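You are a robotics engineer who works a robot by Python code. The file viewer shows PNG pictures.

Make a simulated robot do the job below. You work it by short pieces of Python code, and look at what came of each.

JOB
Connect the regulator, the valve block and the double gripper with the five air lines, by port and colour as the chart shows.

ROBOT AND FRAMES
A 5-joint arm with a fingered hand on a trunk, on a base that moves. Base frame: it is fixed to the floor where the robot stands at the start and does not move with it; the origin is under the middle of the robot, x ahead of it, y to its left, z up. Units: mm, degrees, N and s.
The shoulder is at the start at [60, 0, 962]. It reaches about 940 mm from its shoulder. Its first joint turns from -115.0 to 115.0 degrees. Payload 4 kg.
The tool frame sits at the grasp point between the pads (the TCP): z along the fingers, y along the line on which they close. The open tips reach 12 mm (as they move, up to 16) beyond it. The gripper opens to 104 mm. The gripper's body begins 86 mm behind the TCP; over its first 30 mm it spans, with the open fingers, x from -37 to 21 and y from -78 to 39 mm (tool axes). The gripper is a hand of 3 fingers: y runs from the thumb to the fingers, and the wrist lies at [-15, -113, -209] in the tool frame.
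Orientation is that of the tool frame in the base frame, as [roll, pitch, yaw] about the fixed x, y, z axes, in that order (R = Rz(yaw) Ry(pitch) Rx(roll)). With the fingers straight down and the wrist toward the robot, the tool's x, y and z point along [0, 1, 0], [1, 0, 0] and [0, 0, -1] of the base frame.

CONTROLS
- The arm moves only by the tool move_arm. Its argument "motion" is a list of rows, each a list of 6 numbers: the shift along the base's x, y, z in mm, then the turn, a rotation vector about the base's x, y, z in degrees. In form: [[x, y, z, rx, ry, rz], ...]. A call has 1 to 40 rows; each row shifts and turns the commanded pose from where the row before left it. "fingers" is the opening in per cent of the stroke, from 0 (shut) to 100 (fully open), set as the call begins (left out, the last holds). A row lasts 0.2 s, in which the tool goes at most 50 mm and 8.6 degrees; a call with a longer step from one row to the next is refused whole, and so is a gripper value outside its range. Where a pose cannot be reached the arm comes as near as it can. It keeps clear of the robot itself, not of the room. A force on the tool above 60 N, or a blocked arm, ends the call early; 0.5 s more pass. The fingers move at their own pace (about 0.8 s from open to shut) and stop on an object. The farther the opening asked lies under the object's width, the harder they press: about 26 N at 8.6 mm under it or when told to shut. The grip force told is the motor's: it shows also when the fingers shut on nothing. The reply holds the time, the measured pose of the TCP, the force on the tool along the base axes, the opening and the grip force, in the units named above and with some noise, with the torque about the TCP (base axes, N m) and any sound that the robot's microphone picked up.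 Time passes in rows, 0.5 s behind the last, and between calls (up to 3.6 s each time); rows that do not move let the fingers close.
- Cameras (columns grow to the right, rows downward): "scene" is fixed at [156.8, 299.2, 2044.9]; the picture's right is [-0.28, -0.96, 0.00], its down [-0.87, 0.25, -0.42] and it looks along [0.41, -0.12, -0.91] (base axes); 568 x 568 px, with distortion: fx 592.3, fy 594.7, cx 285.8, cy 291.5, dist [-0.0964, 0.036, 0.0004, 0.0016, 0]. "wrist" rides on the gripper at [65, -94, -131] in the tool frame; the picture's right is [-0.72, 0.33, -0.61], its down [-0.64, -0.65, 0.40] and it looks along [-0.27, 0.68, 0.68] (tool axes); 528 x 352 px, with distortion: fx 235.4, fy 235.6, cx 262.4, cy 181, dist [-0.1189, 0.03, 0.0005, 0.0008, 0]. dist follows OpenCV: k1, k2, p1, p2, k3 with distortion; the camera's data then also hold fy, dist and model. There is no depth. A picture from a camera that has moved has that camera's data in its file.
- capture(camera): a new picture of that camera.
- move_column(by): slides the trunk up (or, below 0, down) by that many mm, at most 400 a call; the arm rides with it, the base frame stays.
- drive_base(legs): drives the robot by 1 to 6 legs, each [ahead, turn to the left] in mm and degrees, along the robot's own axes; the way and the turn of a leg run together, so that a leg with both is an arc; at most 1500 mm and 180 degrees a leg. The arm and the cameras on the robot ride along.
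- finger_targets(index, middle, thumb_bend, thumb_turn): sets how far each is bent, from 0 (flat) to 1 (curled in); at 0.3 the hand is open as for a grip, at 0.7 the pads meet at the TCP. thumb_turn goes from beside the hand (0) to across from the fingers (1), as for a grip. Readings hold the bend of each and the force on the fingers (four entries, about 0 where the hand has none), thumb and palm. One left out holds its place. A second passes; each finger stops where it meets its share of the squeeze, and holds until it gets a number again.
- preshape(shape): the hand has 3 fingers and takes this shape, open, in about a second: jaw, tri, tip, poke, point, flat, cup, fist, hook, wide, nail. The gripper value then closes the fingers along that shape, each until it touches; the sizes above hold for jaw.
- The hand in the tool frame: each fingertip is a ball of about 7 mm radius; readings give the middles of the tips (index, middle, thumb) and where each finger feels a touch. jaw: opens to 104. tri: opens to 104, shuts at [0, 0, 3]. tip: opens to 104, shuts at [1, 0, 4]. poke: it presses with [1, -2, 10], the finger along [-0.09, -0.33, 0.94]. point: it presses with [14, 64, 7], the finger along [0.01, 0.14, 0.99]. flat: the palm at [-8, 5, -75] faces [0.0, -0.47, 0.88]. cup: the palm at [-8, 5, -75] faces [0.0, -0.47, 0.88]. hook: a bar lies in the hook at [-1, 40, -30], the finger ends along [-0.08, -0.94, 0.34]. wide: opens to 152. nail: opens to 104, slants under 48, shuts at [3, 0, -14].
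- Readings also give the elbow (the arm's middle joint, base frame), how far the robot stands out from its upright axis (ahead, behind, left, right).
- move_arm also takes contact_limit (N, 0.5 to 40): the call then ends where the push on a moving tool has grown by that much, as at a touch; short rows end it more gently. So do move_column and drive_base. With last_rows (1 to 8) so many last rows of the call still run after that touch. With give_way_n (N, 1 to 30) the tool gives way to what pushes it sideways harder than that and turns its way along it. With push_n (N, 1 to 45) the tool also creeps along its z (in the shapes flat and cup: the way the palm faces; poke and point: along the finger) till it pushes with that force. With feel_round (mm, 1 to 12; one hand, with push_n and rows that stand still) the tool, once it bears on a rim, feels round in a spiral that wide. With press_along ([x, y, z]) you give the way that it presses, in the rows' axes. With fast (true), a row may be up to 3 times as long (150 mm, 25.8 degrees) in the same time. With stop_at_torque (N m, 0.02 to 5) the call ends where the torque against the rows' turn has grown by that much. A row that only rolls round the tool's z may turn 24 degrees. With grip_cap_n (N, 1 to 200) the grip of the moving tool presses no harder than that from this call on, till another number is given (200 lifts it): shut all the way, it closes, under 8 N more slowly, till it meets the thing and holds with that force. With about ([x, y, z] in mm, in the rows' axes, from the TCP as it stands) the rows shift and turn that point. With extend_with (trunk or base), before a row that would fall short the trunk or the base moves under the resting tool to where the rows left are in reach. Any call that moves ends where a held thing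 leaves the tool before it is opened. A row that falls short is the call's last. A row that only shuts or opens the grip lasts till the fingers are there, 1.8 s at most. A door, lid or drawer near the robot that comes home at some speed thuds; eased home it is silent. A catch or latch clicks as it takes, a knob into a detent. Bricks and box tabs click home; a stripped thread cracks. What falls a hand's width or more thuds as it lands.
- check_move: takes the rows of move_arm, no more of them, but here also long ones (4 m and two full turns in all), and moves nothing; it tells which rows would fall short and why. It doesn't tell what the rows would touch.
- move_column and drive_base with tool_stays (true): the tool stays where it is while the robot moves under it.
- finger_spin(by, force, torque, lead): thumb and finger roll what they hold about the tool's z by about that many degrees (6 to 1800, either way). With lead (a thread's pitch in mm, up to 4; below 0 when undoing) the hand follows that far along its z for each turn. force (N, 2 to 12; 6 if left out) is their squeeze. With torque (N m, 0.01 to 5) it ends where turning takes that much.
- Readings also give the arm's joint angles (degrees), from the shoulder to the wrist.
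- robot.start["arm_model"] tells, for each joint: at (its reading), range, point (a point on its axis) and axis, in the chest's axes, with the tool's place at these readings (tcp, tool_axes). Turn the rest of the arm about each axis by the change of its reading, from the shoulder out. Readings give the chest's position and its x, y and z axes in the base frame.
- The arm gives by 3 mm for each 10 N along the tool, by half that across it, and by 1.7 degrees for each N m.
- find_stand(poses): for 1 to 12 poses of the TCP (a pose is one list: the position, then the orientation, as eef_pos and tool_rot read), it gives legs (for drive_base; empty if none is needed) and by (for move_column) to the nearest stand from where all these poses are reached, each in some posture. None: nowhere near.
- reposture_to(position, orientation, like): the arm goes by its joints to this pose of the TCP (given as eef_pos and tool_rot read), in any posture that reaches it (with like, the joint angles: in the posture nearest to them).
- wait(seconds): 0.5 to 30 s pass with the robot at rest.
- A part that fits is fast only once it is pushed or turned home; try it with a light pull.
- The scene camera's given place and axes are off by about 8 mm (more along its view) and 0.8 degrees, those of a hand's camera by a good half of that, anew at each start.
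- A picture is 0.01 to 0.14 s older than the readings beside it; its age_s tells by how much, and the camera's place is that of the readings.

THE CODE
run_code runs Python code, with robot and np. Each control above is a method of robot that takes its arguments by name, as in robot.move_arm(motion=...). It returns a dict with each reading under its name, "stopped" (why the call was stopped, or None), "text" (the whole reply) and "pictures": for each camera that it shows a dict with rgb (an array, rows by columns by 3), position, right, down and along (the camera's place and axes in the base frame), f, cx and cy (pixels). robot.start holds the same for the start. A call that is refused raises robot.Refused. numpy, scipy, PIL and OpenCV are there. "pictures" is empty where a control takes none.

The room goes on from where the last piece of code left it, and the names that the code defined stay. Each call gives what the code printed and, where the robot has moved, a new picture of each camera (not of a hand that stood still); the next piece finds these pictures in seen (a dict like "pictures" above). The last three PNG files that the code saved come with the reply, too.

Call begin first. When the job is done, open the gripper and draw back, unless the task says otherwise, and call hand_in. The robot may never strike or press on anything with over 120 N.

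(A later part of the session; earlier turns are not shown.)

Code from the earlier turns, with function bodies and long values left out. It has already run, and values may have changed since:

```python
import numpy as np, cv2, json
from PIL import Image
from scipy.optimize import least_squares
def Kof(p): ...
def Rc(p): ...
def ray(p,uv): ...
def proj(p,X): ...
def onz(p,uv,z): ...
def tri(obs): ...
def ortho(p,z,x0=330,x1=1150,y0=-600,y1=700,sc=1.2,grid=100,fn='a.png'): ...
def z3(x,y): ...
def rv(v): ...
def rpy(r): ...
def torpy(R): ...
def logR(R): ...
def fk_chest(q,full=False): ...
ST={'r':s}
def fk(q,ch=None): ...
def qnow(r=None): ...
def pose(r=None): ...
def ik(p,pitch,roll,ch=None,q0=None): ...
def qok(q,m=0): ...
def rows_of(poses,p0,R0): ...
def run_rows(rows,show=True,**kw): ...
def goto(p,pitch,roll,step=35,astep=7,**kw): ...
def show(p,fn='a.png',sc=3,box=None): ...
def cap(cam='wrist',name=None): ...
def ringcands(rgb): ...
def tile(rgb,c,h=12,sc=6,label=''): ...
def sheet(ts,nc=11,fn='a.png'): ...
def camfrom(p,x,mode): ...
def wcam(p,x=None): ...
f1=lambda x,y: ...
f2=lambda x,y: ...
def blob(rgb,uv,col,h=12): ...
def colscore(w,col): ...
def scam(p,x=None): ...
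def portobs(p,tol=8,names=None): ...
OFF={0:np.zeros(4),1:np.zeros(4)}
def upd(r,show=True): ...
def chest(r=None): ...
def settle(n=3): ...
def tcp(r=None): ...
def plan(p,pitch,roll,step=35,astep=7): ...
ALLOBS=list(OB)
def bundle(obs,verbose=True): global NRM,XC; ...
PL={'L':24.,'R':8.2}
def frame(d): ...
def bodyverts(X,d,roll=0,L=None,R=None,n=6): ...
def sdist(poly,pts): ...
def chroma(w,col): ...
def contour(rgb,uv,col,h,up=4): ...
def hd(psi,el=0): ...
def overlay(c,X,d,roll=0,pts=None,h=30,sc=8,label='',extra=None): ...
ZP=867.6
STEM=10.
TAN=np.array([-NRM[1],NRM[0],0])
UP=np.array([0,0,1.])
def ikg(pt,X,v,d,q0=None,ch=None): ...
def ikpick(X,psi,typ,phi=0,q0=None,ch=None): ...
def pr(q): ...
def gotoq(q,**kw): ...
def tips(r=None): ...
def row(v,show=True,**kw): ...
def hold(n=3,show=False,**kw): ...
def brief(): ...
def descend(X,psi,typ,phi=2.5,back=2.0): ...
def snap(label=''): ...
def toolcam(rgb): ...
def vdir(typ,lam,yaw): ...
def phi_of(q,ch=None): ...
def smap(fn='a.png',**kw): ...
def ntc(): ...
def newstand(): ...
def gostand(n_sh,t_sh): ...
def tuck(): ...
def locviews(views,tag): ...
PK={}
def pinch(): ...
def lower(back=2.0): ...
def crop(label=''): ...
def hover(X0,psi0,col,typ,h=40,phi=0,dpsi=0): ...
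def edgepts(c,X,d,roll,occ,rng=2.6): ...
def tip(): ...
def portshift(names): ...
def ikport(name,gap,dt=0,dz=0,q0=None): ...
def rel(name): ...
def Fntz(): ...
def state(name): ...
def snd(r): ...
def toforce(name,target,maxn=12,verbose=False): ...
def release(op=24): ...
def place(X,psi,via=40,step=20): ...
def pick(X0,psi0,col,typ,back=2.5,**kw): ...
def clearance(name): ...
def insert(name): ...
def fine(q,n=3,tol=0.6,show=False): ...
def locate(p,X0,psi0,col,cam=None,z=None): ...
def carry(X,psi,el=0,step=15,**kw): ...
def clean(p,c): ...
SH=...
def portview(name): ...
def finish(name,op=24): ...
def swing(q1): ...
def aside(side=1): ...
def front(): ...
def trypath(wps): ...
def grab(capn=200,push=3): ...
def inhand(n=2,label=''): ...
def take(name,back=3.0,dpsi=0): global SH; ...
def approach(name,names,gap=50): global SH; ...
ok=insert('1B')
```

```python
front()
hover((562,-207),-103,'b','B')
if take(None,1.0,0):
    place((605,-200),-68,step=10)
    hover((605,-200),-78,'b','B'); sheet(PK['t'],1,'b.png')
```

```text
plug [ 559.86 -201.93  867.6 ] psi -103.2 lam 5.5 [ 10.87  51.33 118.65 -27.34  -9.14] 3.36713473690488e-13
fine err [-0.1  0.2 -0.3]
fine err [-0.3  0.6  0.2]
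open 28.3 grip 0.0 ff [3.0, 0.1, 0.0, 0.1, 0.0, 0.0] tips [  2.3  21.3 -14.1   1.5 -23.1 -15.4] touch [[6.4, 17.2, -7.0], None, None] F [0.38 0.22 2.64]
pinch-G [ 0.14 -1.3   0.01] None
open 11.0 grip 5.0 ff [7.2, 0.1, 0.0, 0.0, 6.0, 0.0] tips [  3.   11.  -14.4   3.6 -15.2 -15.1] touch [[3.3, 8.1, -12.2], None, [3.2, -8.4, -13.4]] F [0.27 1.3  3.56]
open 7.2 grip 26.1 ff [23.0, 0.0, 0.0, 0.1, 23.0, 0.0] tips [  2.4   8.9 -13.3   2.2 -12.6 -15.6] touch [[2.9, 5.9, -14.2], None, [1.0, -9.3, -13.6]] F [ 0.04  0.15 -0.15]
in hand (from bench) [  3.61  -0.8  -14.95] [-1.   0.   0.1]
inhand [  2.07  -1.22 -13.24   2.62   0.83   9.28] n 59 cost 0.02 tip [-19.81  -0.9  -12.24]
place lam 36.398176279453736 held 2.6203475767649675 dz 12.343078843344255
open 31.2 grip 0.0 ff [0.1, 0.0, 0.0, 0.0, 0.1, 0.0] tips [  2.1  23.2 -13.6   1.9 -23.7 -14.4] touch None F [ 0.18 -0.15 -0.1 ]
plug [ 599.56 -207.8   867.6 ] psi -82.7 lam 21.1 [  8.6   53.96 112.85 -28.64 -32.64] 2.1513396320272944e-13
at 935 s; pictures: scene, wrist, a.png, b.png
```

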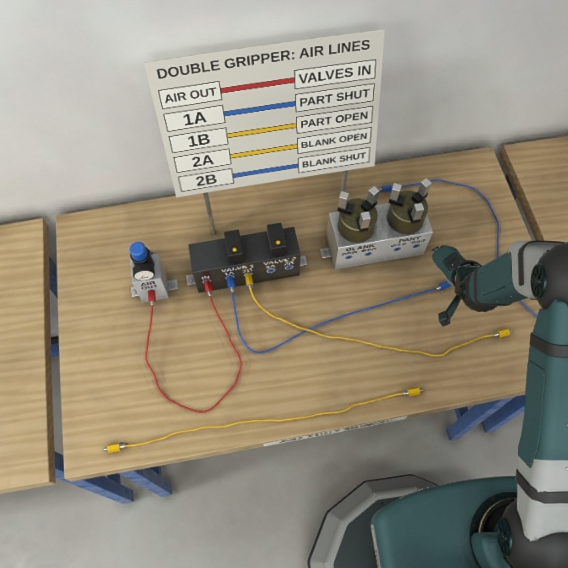

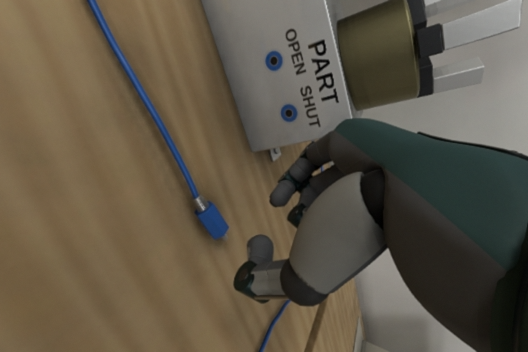

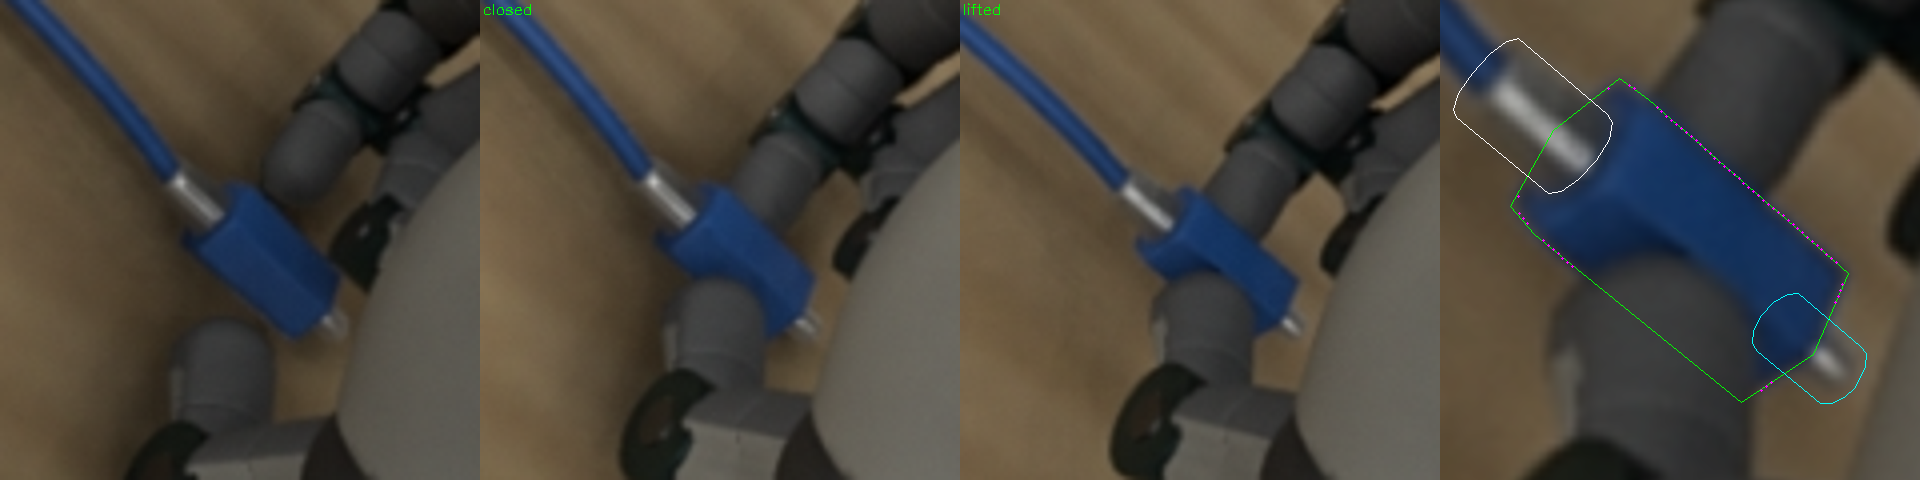

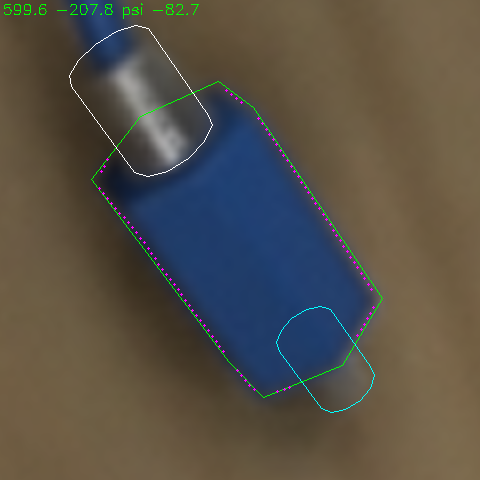

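```python
PK['phi']=-3
print(ikpick(PK['X'],PK['psi']+3,'B',-3,q0=qnow()))
ok=take('g4',4.0,3)
```

```text
(array([  8.38,  54.95, 114.87, -36.32, -36.35]), 3.7859119957378094e-13, 25.490778575758103)
fine err [-0.2  0.3  0.3]
fine err [-0.2 -0.1 -0.6]
open 27.4 grip 0.1 ff [0.0, 0.1, 0.0, 0.0, 3.3, 0.0] tips [  1.3  20.8 -14.4   2.1 -22.1 -15.4] touch [None, None, [6.8, -24.0, -8.7]] F [-0.66  0.06  3.27]
pinch-G [-0.02 -0.07  1.07] None
open 10.7 grip 4.7 ff [5.8, 0.1, 0.0, 0.1, 7.4, 0.0] tips [  4.1  11.8 -14.3   3.  -13.8 -15.3] touch [[4.1, 7.0, -12.6], None, [3.4, -8.6, -12.8]] F [-0.71 -0.68  2.7 ]
open 8.3 grip 11.9 ff [11.1, 0.0, 0.0, 0.0, 10.6, 0.0] tips [  2.4  10.4 -12.5   3.3 -13.7 -15.3] touch [[2.9, 5.9, -10.5], None, [3.3, -9.3, -11.1]] F [ 0.17 -0.27 -0.24]
in hand (from bench) [  0.13  -0.47 -12.82] [-0.9  -0.06  0.43]
inhand [  0.12  -2.1  -10.5   23.91  -1.42   2.25] n 60 cost 0.03 tip [-19.9   -2.64  -1.62]
g4 [  -0.78   54.8    88.46   18.73 -108.94] 2.1240064353573952e-13 phi 40.7
   cam [-116.  -17.  125.]   wrist [-74.  37. 216.]   thenar [-51.   1.  46.]   pip [-28.  47.  -9.]   mid [-2. 25. 13.]   body [-7. 57. 62.]   body2 [-5. 61. 22.]   body3 [-8. 86. 37.]
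at 953 s; pictures: scene, wrist, a.png
```

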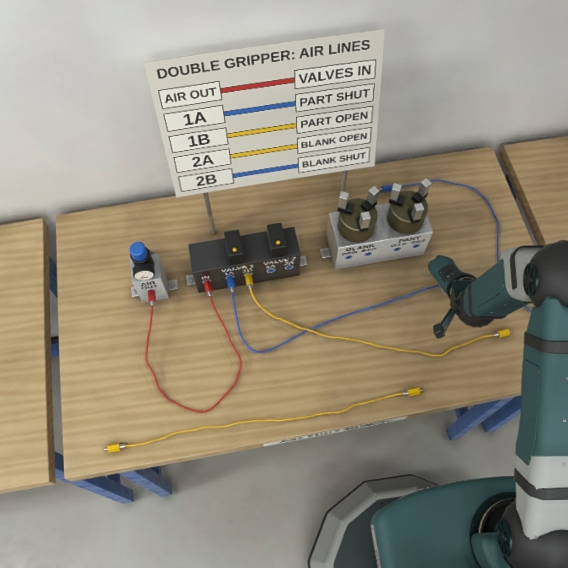

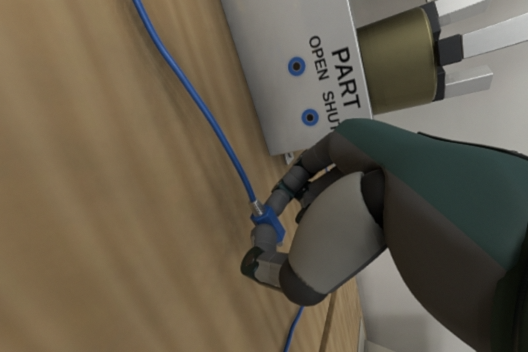

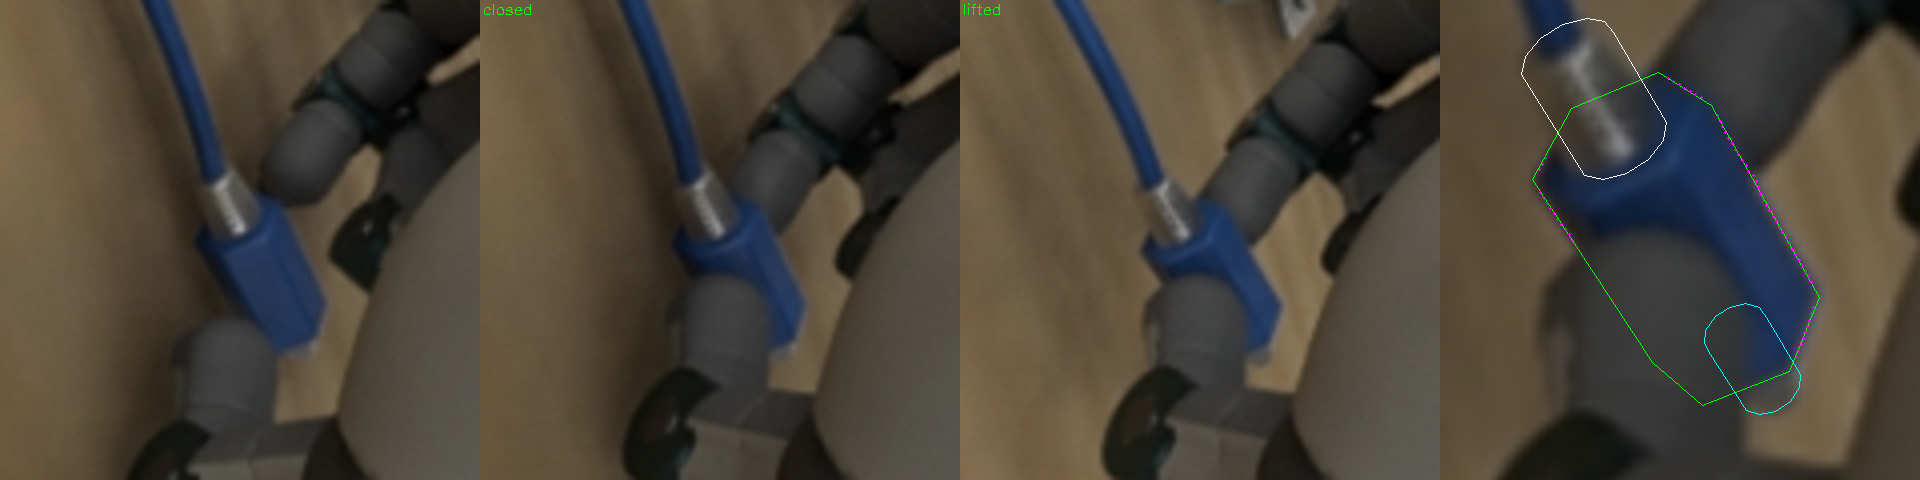

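```python
carry([590,-180,915],-62,step=10); carry([598,-162,922],-32,step=10)
ok=approach('g4',['g1','g2','g3','g4'],gap=50); sheet(PK['t'],3)
```

```text
[  4.  45. 111.  -4. -55.] phi 19 open 8.2 None
[  1.  45. 107.   9. -83.] phi 32 open 8.1 None
open 7.9 grip 11.6 ff [11.3, 0.1, 0.0, 0.1, 10.6, 0.0] tips [  2.4   10.4  -12.5    1.97 -13.8  -15.5 ] touch [[2.2, 6.1, -10.0], None, [1.0, -9.5, -11.4]] F [-0.27  0.16 -0.47]
inhand [  0.06  -2.06 -10.81  17.68   6.3    3.23] n 60 cost 0.07 tip [-20.68   0.34  -4.2 ]
no ports seen
g4 [ -0.63  55.32  86.9   19.87 -98.67] 3.1092887517655275e-13 phi 37.6
   cam [-118.   -5.  124.]   wrist [-68.  36. 217.]   thenar [-50.   6.  46.]   pip [-19.  50.  -7.]   mid [ 2. 22. 14.]   body [ 3. 51. 65.]   body2 [ 5. 58. 25.]   body3 [ 7. 82. 41.]
LEAN TOO SMALL 17.565518969546662
at 960 s; pictures: scene, wrist, a.png
```

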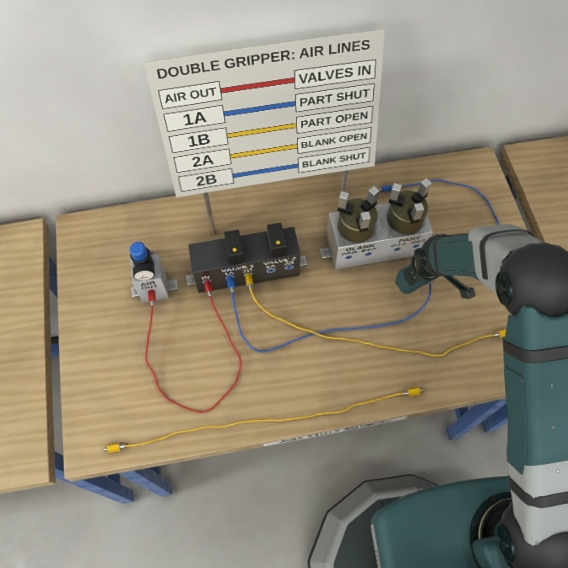

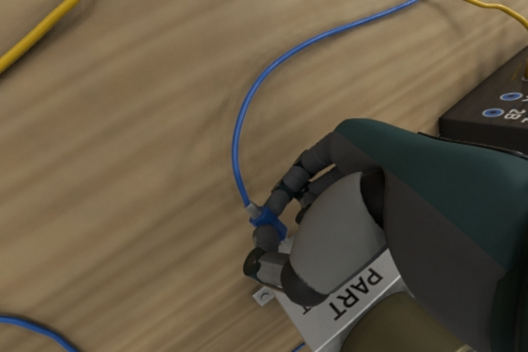

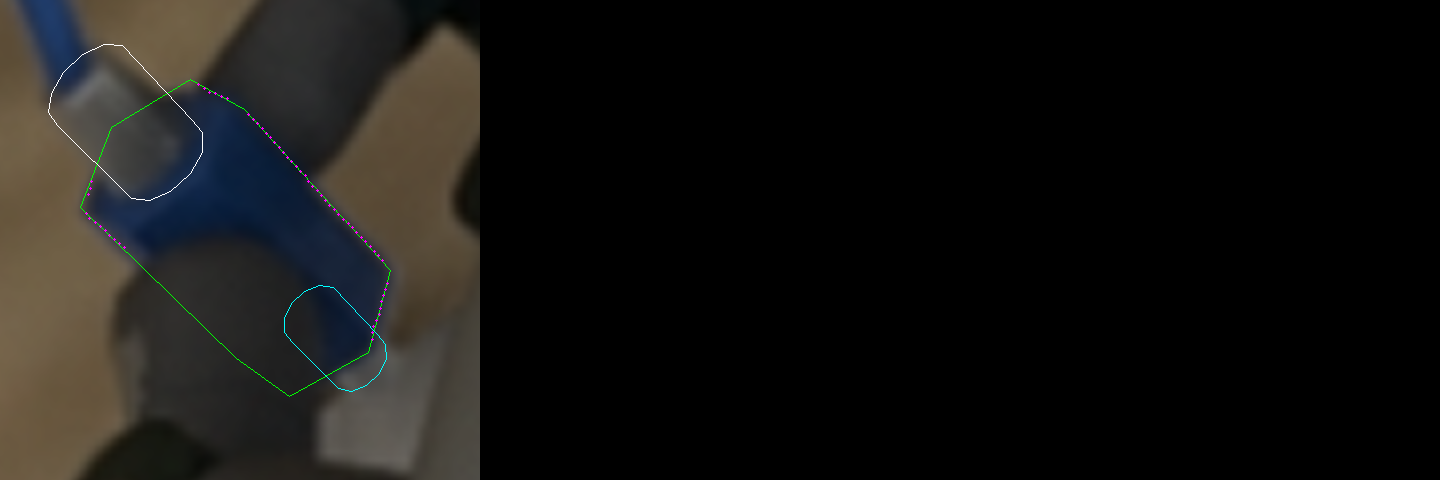

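```python
def lineup(name):
    q,e=ikport(name,22,q0=qnow()); gotoq(q,step=8,show=False); fine(q,2,0.9)
    q,e=ikport(name,4,q0=qnow()); r=gotoq(q,step=3,show=False,contact_limit=4); fine(q,3,0.7); state(name); PK['t']=[portview(name)]
def insert(name,upto=99,fmax=21):
    snapped=False
    for i in range(22):
        e=rel(name); lat=-0.3*np.clip(e[1:3],-2,2) if e[0]<0 else np.clip(Fntz()[1:]*0.15,-0.4,0.4)
        r=run_rows([list(NRM*0.9+TAN*lat[0]/2+UP*lat[1]/2)+[0,0,0]]*2,show=False,contact_limit=8); r2=hold(3)
        if 'snap' in r['text'] or 'snap' in r2['text']: snapped=True; print('SNAP')
        e=rel(name);F=Fntz(); ff=r2['finger forces']; print(e[:3].round(1),F.round(1),'%.0f'%ST['r']['gripper_force'],'mid %.1f palm %.1f'%(ff[1],ff[5]),r['stopped'] or '')
        if ST['r']['opening']<4: print('LOST'); break
        if -F[0]>8 and e[0]<3.2: print('BLOCKED'); break
        if snapped and -F[0]>14: break
        if -F[0]>fmax or e[0]>15 or e[0]>upto: break
    PK['t'].append(crop('in')); return snapped
t0=inhand(); SH=np.zeros(3); lineup('g4'); ok=insert('g4',upto=3.5,fmax=6); sheet([t0]+PK['t'],3)
```

```text
inhand [ -0.06  -1.98 -10.66  17.7    6.8   63.59] n 60 cost 0.04 tip [-20.78   0.61  -4.05]
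fine err [-0.7 -0.4 -0.1]
fine err [ 0.1 -0.5 -0.4]
rel [-3.67 -0.58 -0.59 -0.01 -0.37] F [0.22 0.62 0.18] open 6.9 grip 11.6 ff [11.2, 0.0, 0.0, 0.1, 11.7, 0.1] None []
[-2.   0.4 -1.2] [ 0.3 -0.  -0.4] 12 mid 0.0 palm 0.0 
[ 0.5  0.3 -0.6] [-0. -0. -0.] 12 mid 0.0 palm 0.0 
[2.  0.3 0.3] [-1.6  0.4 -0.4] 11 mid 0.0 palm 0.0 
[ 3.4 -1.1  1.3] [-5.1 -0.6 -0.4] 26 mid 0.1 palm 0.0 
[ 3.  -0.5  1.1] [-5.9 -1.6 -0.5] 26 mid 0.0 palm 0.0 
[ 4.1 -0.6  0.2] [-10.3  -1.9  -1.1] 26 mid 0.0 palm 0.1
at 975 s; pictures: scene, wrist, a.png
```

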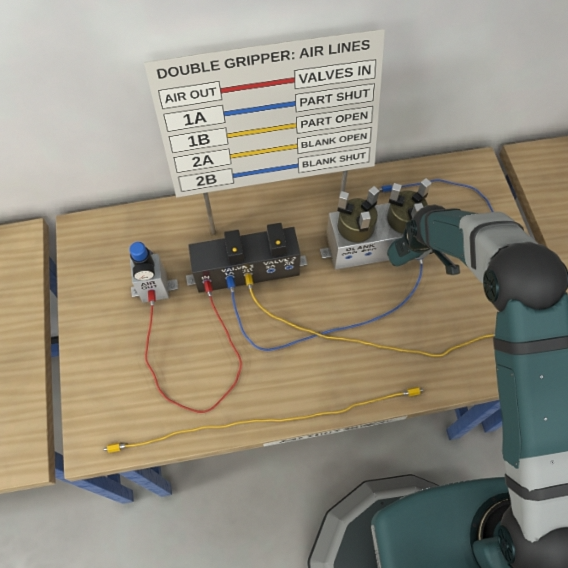

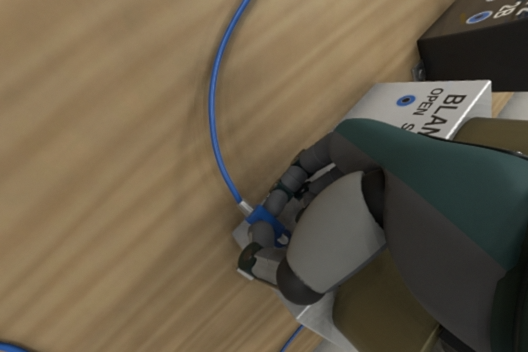

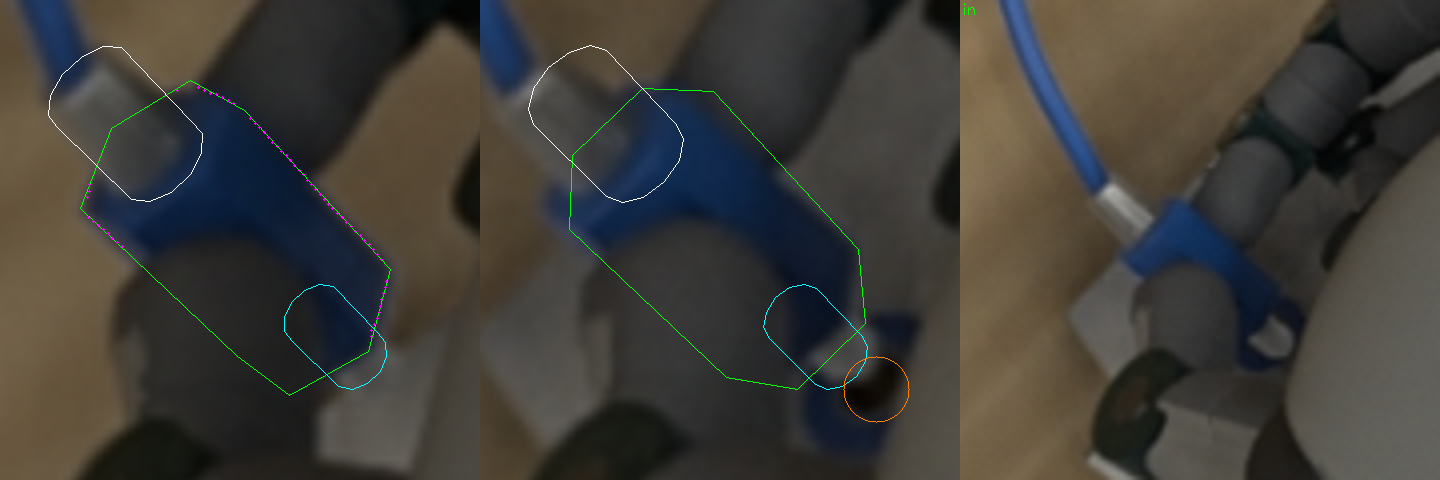

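```python
toforce('g4',-5.0,4); brief(); print(ST['r']['ft_torque'])
t=inhand(); state('g4'); p=cap(); show(p,'b.png',6,(210,160,350,290)); sheet([t,portview('g4')],2)
```

```text
rel [ 4.69 -0.53  1.24 -0.01 -0.2 ] F [-5.04 -1.4  -0.1 ] open 5.1 grip 26.4 ff [24.1, 0.1, 0.0, 0.0, 23.6, 0.0] None []
open 5.1 grip 26.4 ff [24.1, 0.1, 0.0, 0.0, 23.6, 0.0] tips [  4.3   8.9 -13.6   4.3 -12.9 -14.4] touch [[4.8, 4.8, -10.3], None, [2.1, -8.1, -7.7]] F [-5.16 -0.85 -0.1 ]
[0.03, -0.07, 0.0]
inhand [  0.57  -2.82 -10.86  12.48   5.84  17.44] n 48 cost 0.08 tip [-20.7   -0.6   -6.15]
rel [ 3.85 -0.21  3.49  2.43  4.47] F [-5.04 -1.4  -0.1 ] open 5.1 grip 26.4 ff [24.1, 0.1, 0.0, 0.0, 23.6, 0.0] None []
at 976 s; pictures: scene, wrist, b.png, a.png
```

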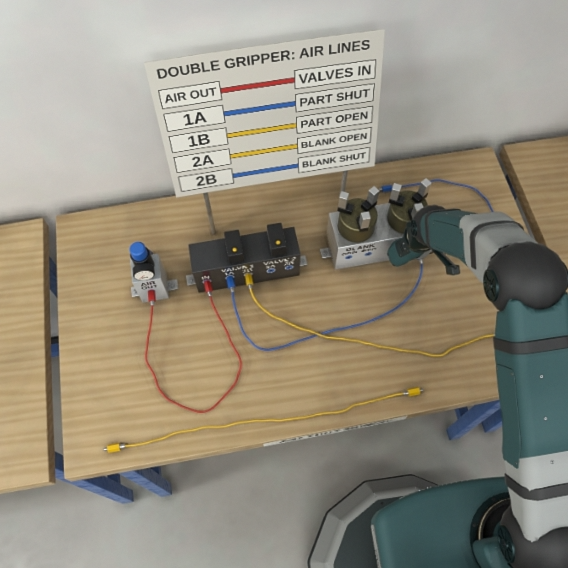

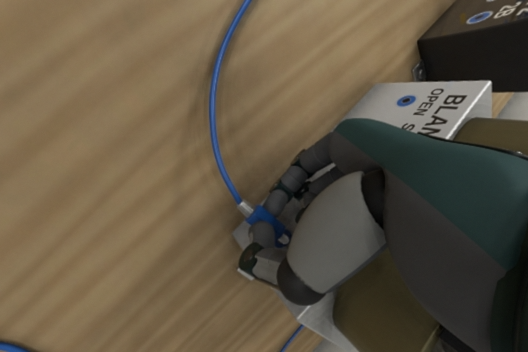

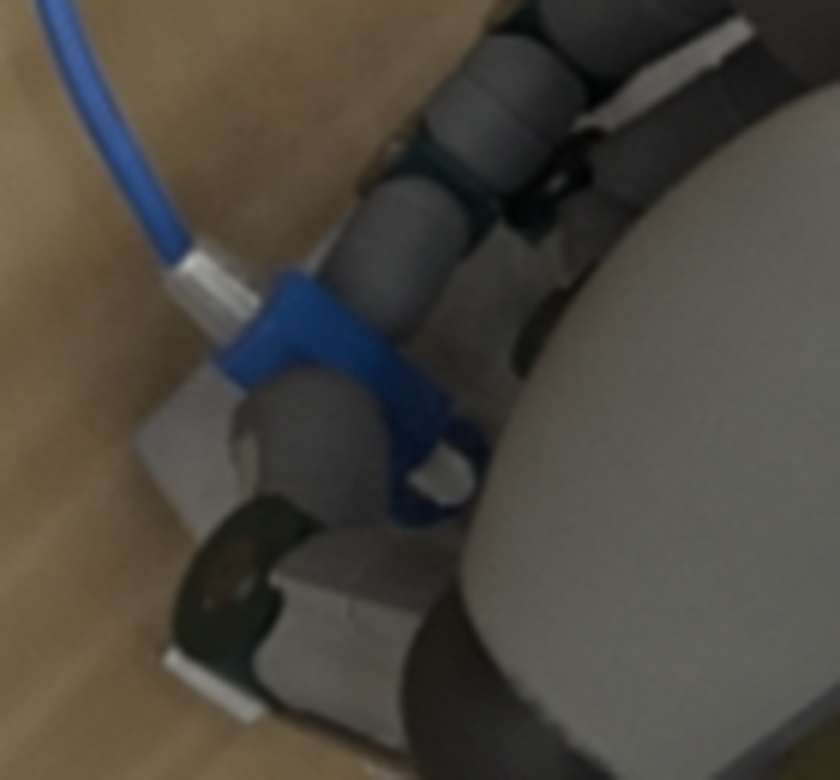

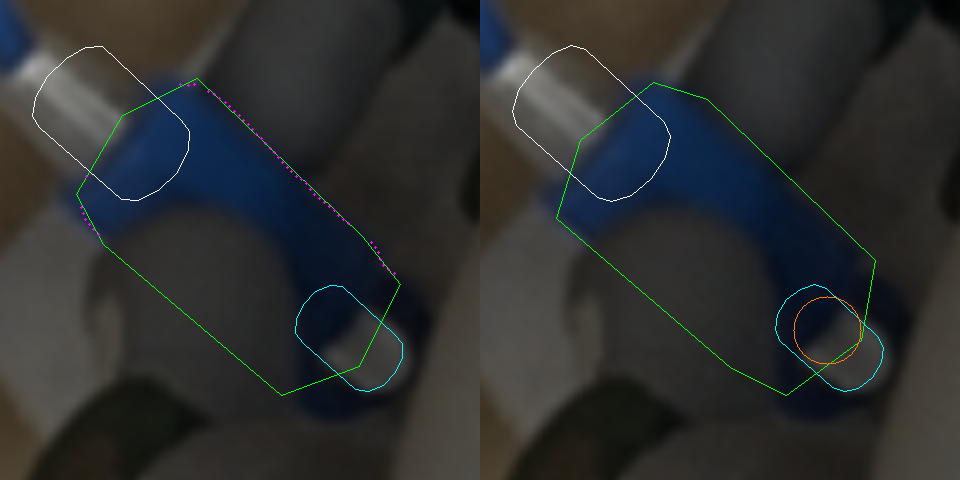

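```python
run_rows([list(-NRM*4)+[0,0,0]]*3,show=False); brief(); t1=crop('backed')
PK['vt']=vdir('B',17.7,6.5); PK['Xt']=np.array([0,-2,-10.7])
if ST['r']['opening']>3:
    run_rows([list(-NRM*10)+[0,0,0]]*4,show=False); brief()
    carry([595,-175,905],-40,step=12); brief()
    q,e,lam=ikpick([590,-200,ZP+14],-78,'B',0,q0=qnow()); gotoq(q,step=10,show=False); brief(); t2=crop('low')
    q,e,lam=ikpick([590,-200,ZP+6],-78,'B',0,q0=qnow()); gotoq(q,step=4,show=False,contact_limit=3); 
hold(4,fingers=30); goto(tcp()[0]+[0,0,45],*pr(qnow()),step=10,show=False)
aside(-1); p=smap(x1=800,y1=400); sheet([t1,t2],2,'b.png')
```

```text
open 5.8 grip 11.6 ff [11.0, 0.1, 0.1, 0.0, 12.8, 0.1] tips [  2.7  10.2 -11.9   1.6 -11.7 -15.5] touch [[3.4, 5.9, -10.8], None, [3.5, -8.0, -9.5]] F [ 0.1 -0.1 -0.5]
open 5.8 grip 11.6 ff [11.2, 0.0, 0.1, 0.0, 12.7, 0.1] tips [  2.7  10.2 -11.9   1.6 -11.7 -15.5] touch [[3.0, 5.7, -11.5], None, [2.9, -8.1, -9.4]] F [0.4 0.3 0.5]
[  3.  47. 106.   6. -67.] phi 27 open 6.0 None
open 6.0 grip 11.2 ff [12.3, 0.0, 0.0, 0.0, 12.7, 0.0] tips [  3.5   9.4 -13.6   2.3 -13.3 -15.5] touch [[3.4, 6.6, -10.7], None, [4.6, -7.8, -8.7]] F [ 0.   0.8 -0.2]
open 6.0 grip 11.9 ff [11.5, 0.1, 0.1, 0.0, 11.5, 0.1] tips [  3.5   9.4 -13.6   2.1 -12.8 -14.1] touch [[2.6, 6.1, -9.8], None, [3.6, -7.7, -9.4]] F [0.  0.7 0.5]
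clock: 983.4
eef_pos: [591.4, -208.3, 866.2]
tool_rot: [179.7, 25.2, 101.7]
contact_force: [-0.1, -1.1, 1.5]
ft_torque: [0.05, 0.0, 0.0]
opening: 6.0
gripper_force: 17.0
shape: nail
bend: [0.75, 1.0, 0.5, 1.0]
finger forces: [15.5, 0.1, 0.0, 0.0, 15.2, 0.1]
fingertips: [[5.1, 8.6, -12.4], [-9.2, -1.8, -58.9], [2.5, -12.9, -14.7]]
touch: [[2.9, 5.0, -10.2], -, [5.4, -7.8, -8.9]]
joint angles: [7.8, 52.3, 0.0, 116.9, 0.0, -33.2, -37.9]
elbow: [368.8, -127.1, 1400.7]
joints allow a turn about the tool's z of: [0.0, 0.0]
trunk travel left (down, up): [-737.0, 253.0]
robot x, y, heading: [27.5, -28.1, -9.9]
stands out: [630.0, 286.0, 326.0, 326.0]
chest position: [29.7, -29.5, 1223.3]
chest axes: [[0.9858, -0.1682, 0.0], [0.1682, 0.9858, 0.0001], [0.0, -0.0001, 1.0]]
stopped in row 2: the force on the tool changed by as much as was asked; the commanded pose now lies on the row's line, as far along as the tool got
at 995 s; pictures: scene, wrist, a.png, b.png
```

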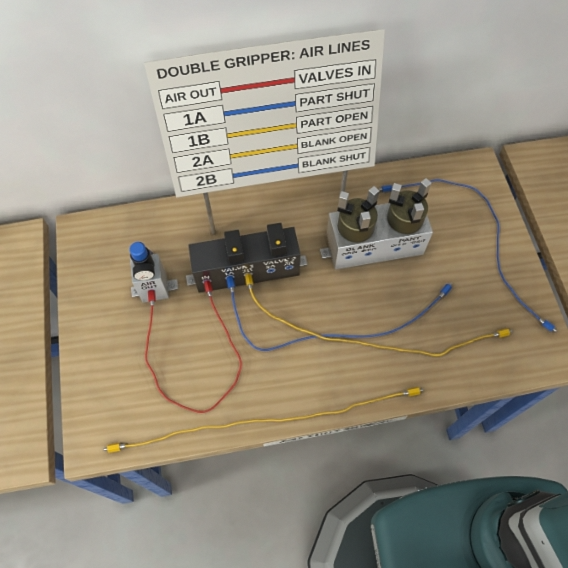

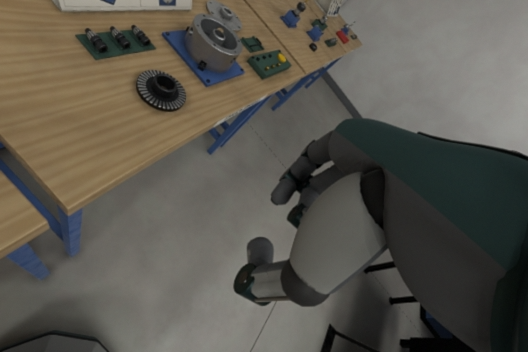

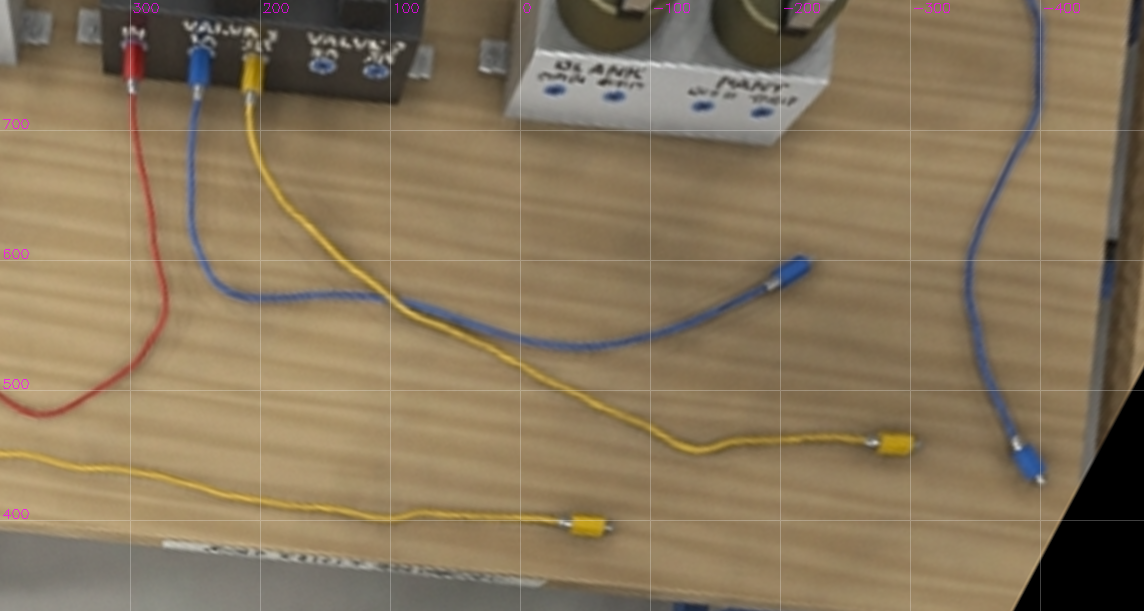

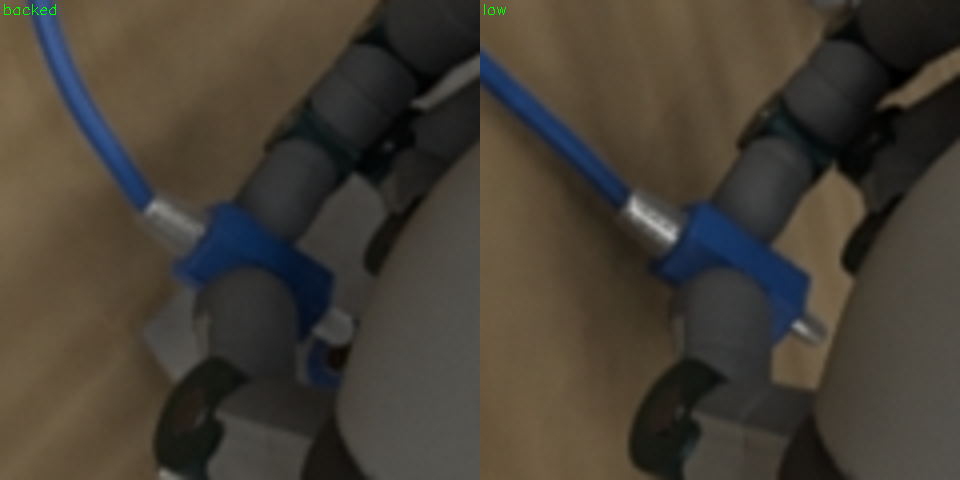

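```python
c=wcam(cap()); print('chair',onz(c,(330,326),0),onz(c,(365,270),0))
front(); hold(3,fingers=27); gostand(90,-215)
locviews([([600,-200,985],140,10),([590,-90,975],138,10)],'k'); bundle(ALLOBS,False); print(OFF[ST['stand']])
hover((592,-210),-60,'b','B'); sheet(PK['t'],1)
```

```text
chair [-1259.12 -1086.29     0.  ] [-1583.39 -1812.26     0.  ]
t 1010.7 p [ 452.18 -254.55 1171.14] F [-0.2, 0.5, 0.0] open 27.8 0.1 q [  0.   -5.9 133.1  15.8  -0.4] stop: None
t 1012.1 p [ 483.97 -259.15 1170.13] F [0.1, -0.4, -0.4] open 27.8 0.0 q [  0.   -6.  133.2  15.8  -0.4] stop: None
n,t,heading (np.float64(28.88177799418245), np.float64(-222.28490065644579), np.float64(-5.900442192749689))
k0 [('g1', [0.2, 0.6]), ('g2', [0.3, 0.5]), ('g3', [0.1, 0.4]), ('g4', [0.3, 0.5])]
k1 [('1A', [-9.3, -1.1]), ('2A', [0.3, 0.6]), ('2B', [0.3, 0.7]), ('g1', [0.2, 0.8]), ('g2', [0.2, 0.8]), ('g3', [2.3, 2.1])]
[0.32 0.34 0.35 0.03]
plug [ 589.49 -206.98  867.6 ] psi -57.0 lam 26.0 [ -8.76  53.86 116.37 -34.34 -38.98] 4.2427068404066607e-13
at 1024 s; pictures: scene, wrist, a.png
```

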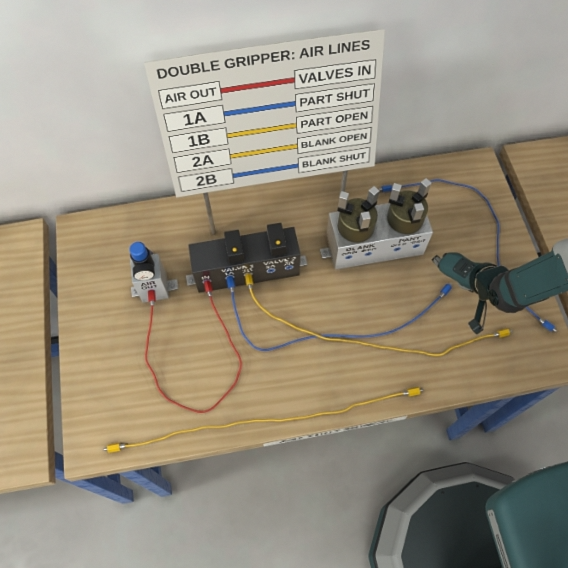

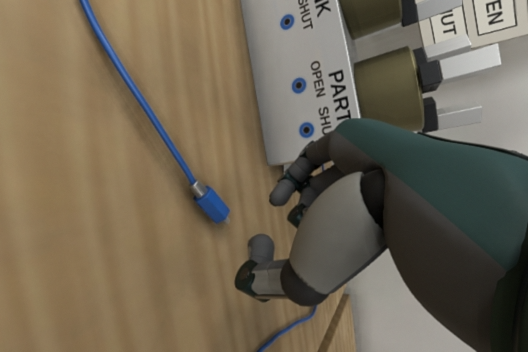

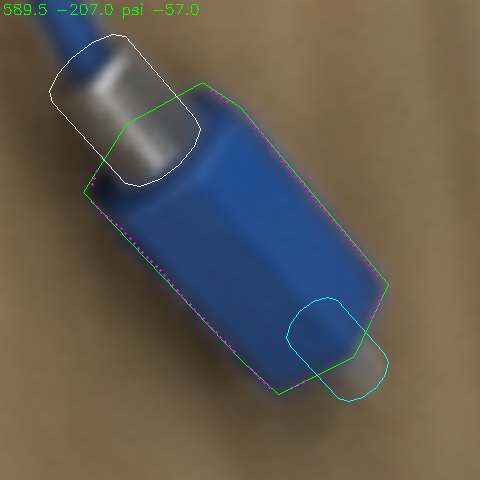

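```python
BOX2=(228,182,308,262)
def crop2(label=''):
    p=cap(); t=np.array(Image.fromarray(p['rgb']).crop(BOX2).resize((400,400),Image.BICUBIC)); cv2.putText(t,label,(2,14),0,0.5,(0,255,0),1); return t
PK['phi']=-1.5; lower(4.0); ts=[]
DN=dict(push_n=4,press_along=[0,0,-1])
hold(8,fingers=0,grip_cap_n=5,**DN); brief(); print(pinch()-PK['G']); ts.append(crop2('5'))
p,R=tcp(); PK['Xt']=R.T@(PK['X']-p); PK['vt']=R.T@hd(PK['psi'])
for g in (12,200):
    hold(6,fingers=0,grip_cap_n=g,**DN); brief(); print(pinch()-PK['G']); ts.append(crop2(str(g)))
run_rows([[0,0,4,0,0,0]]*5,show=False); hold(4); brief(); ts.append(crop2('lift'))
sheet(ts,4)
```

```text
fine err [ 0.1 -0.1  0.1]
fine err [0.4 0.  0.8]
open 27.7 grip 0.0 ff [0.1, 0.0, 0.0, 0.0, 3.1, 0.0] tips [  2.2  21.2 -14.2   1.9 -22.3 -15.1] touch [None, None, [6.5, -20.6, -7.9]] F [ 0.49 -0.51  2.98]
pinch-G [0.21 0.09 0.49] None
open 11.5 grip 5.3 ff [6.4, 0.0, 0.0, 0.0, 6.6, 0.0] tips [  2.5  12.1 -13.3   3.1 -13.4 -15.7] touch [[3.3, 6.7, -12.1], None, [3.9, -9.6, -12.7]] F [ 0.3  -0.16  4.33]
[0.55 1.13 1.43]
open 9.6 grip 11.7 ff [13.3, 0.0, 0.0, 0.1, 12.1, 0.1] tips [  4.7  11.2 -14.3   1.2 -13.7 -14.6] touch [[4.2, 6.8, -11.7], None, [2.6, -8.9, -13.6]] F [ 0.4  -0.82  4.38]
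[0.88 1.82 1.26]
open 8.8 grip 26.5 ff [24.7, 0.0, 0.0, 0.0, 23.5, 0.0] tips [  3.5  10.8 -12.3   1.2 -13.7 -14.6] touch [[1.7, 6.1, -10.9], None, [2.0, -9.5, -12.9]] F [ 0.35 -0.89  4.3 ]
[0.68 1.95 1.76]
open 7.8 grip 11.9 ff [12.7, 0.0, 0.0, 0.1, 11.8, 0.0] tips [  3.1   9.4 -13.1   3.  -13.9 -15.4] touch [[3.0, 5.4, -10.8], None, [4.2, -9.2, -12.4]] F [-0.27  0.22 -0.04]
at 1046 s; pictures: scene, wrist, a.png
```

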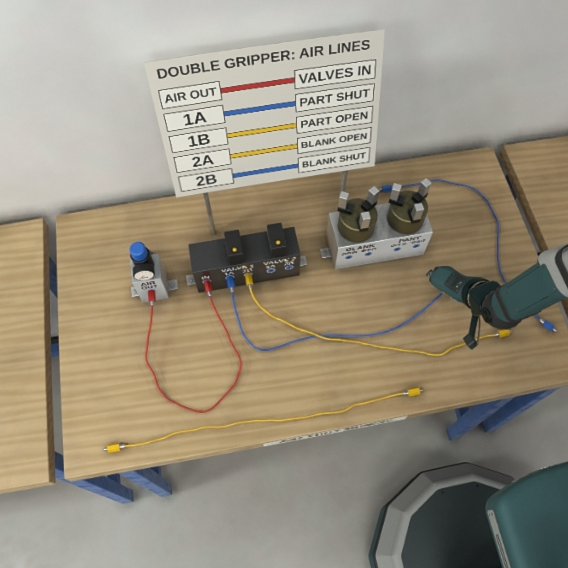

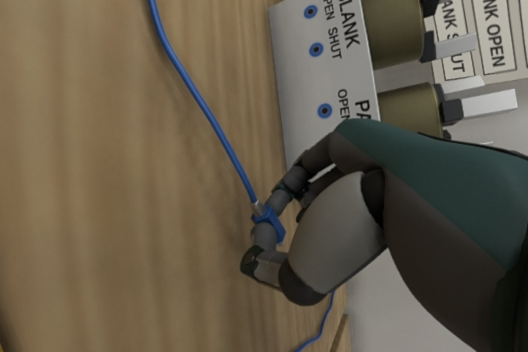

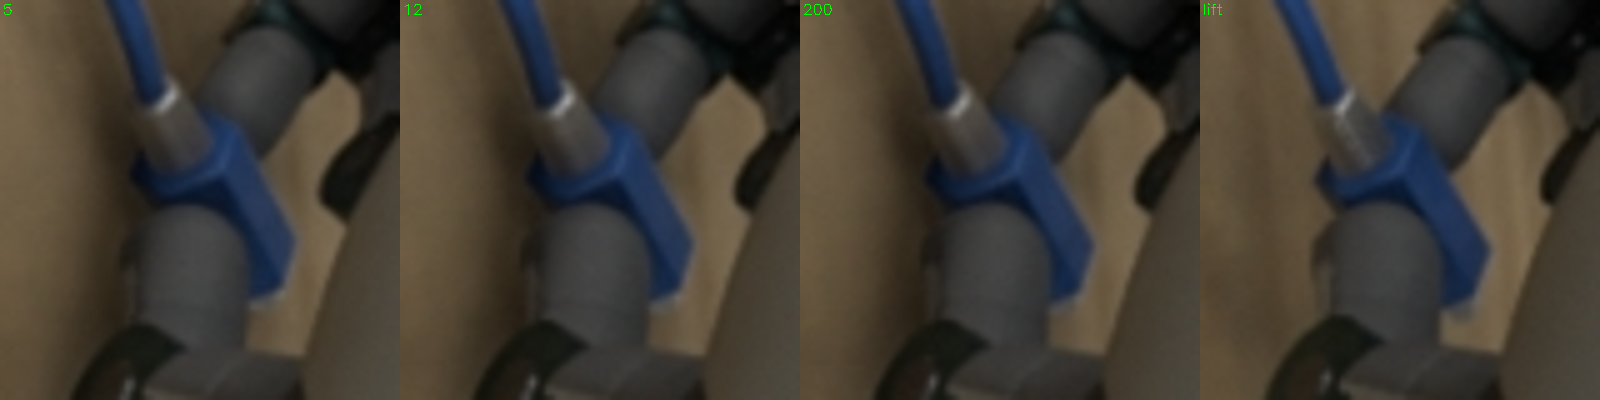

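```python
t0=inhand(); ts=[crop2('0')]
for X_,ps in (([592,-195,905],-48),([598,-180,915],-35),([606,-168,915],-22),([615,-162,912],-12),([622,-160,910],-6.2)):
    carry(X_,ps,step=6,astep=3); hold(2); brief(); ts.append(crop2(str(ps)))
sheet(ts,3); t=inhand(); sheet([t0,t],2,'b.png')
```

```text
inhand [ -0.16  -2.2  -10.91  24.6    0.19   3.98] n 61 cost 0.04 tip [-20.07  -2.13  -1.79]
[-11.  46. 114. -14. -47.] phi 11 open 7.8 None
open 7.8 grip 11.7 ff [12.4, 0.0, 0.1, 0.0, 12.0, 0.1] tips [  3.1   9.4 -13.1   3.  -13.9 -15.4] touch [[3.4, 6.4, -10.8], None, [3.5, -9.7, -11.9]] F [ 0.07 -0.11  0.  ]
[-13.  46. 108.  -1. -60.] phi 21 open 7.8 None
open 7.8 grip 11.7 ff [12.3, 0.1, 0.0, 0.0, 11.6, 0.0] tips [  3.1   9.4 -13.1   3.  -13.9 -15.4] touch [[3.2, 6.1, -10.1], None, [2.8, -8.9, -11.7]] F [-0.26 -0.18  0.35]
[-15.  47. 104.   6. -72.] phi 27 open 7.6 None
open 7.6 grip 11.5 ff [10.8, 0.0, 0.0, 0.1, 10.3, 0.1] tips [  3.1   9.4 -13.1   2.4 -14.6 -13.8] touch [[2.4, 5.5, -9.7], None, [2.2, -9.4, -13.1]] F [-0.34 -0.34  0.  ]
[-16.  49. 101.   9. -82.] phi 31 open 7.5 None
open 7.5 grip 11.3 ff [10.0, 0.1, 0.0, 0.1, 9.7, 0.0] tips [  3.4   9.4 -13.4   3.1 -13.2 -14.8] touch [[3.5, 6.2, -10.3], None, [2.7, -9.0, -11.6]] F [-0.04 -0.02  0.05]
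[-16.  50.  99.  10. -88.] phi 34 open 7.5 None
open 7.5 grip 12.2 ff [10.0, 0.0, 0.1, 0.0, 9.9, 0.1] tips [  3.4   9.4 -13.4   3.1 -13.2 -14.8] touch [[3.5, 6.4, -10.3], None, [3.0, -9.1, -10.6]] F [-0.06 -0.1  -0.25]
inhand [-0.5  -2.17 -9.91 19.98  2.38  5.15] n 59 cost 0.06 tip [-21.07  -1.26  -2.44]
at 1056 s; pictures: scene, wrist, a.png, b.png
```

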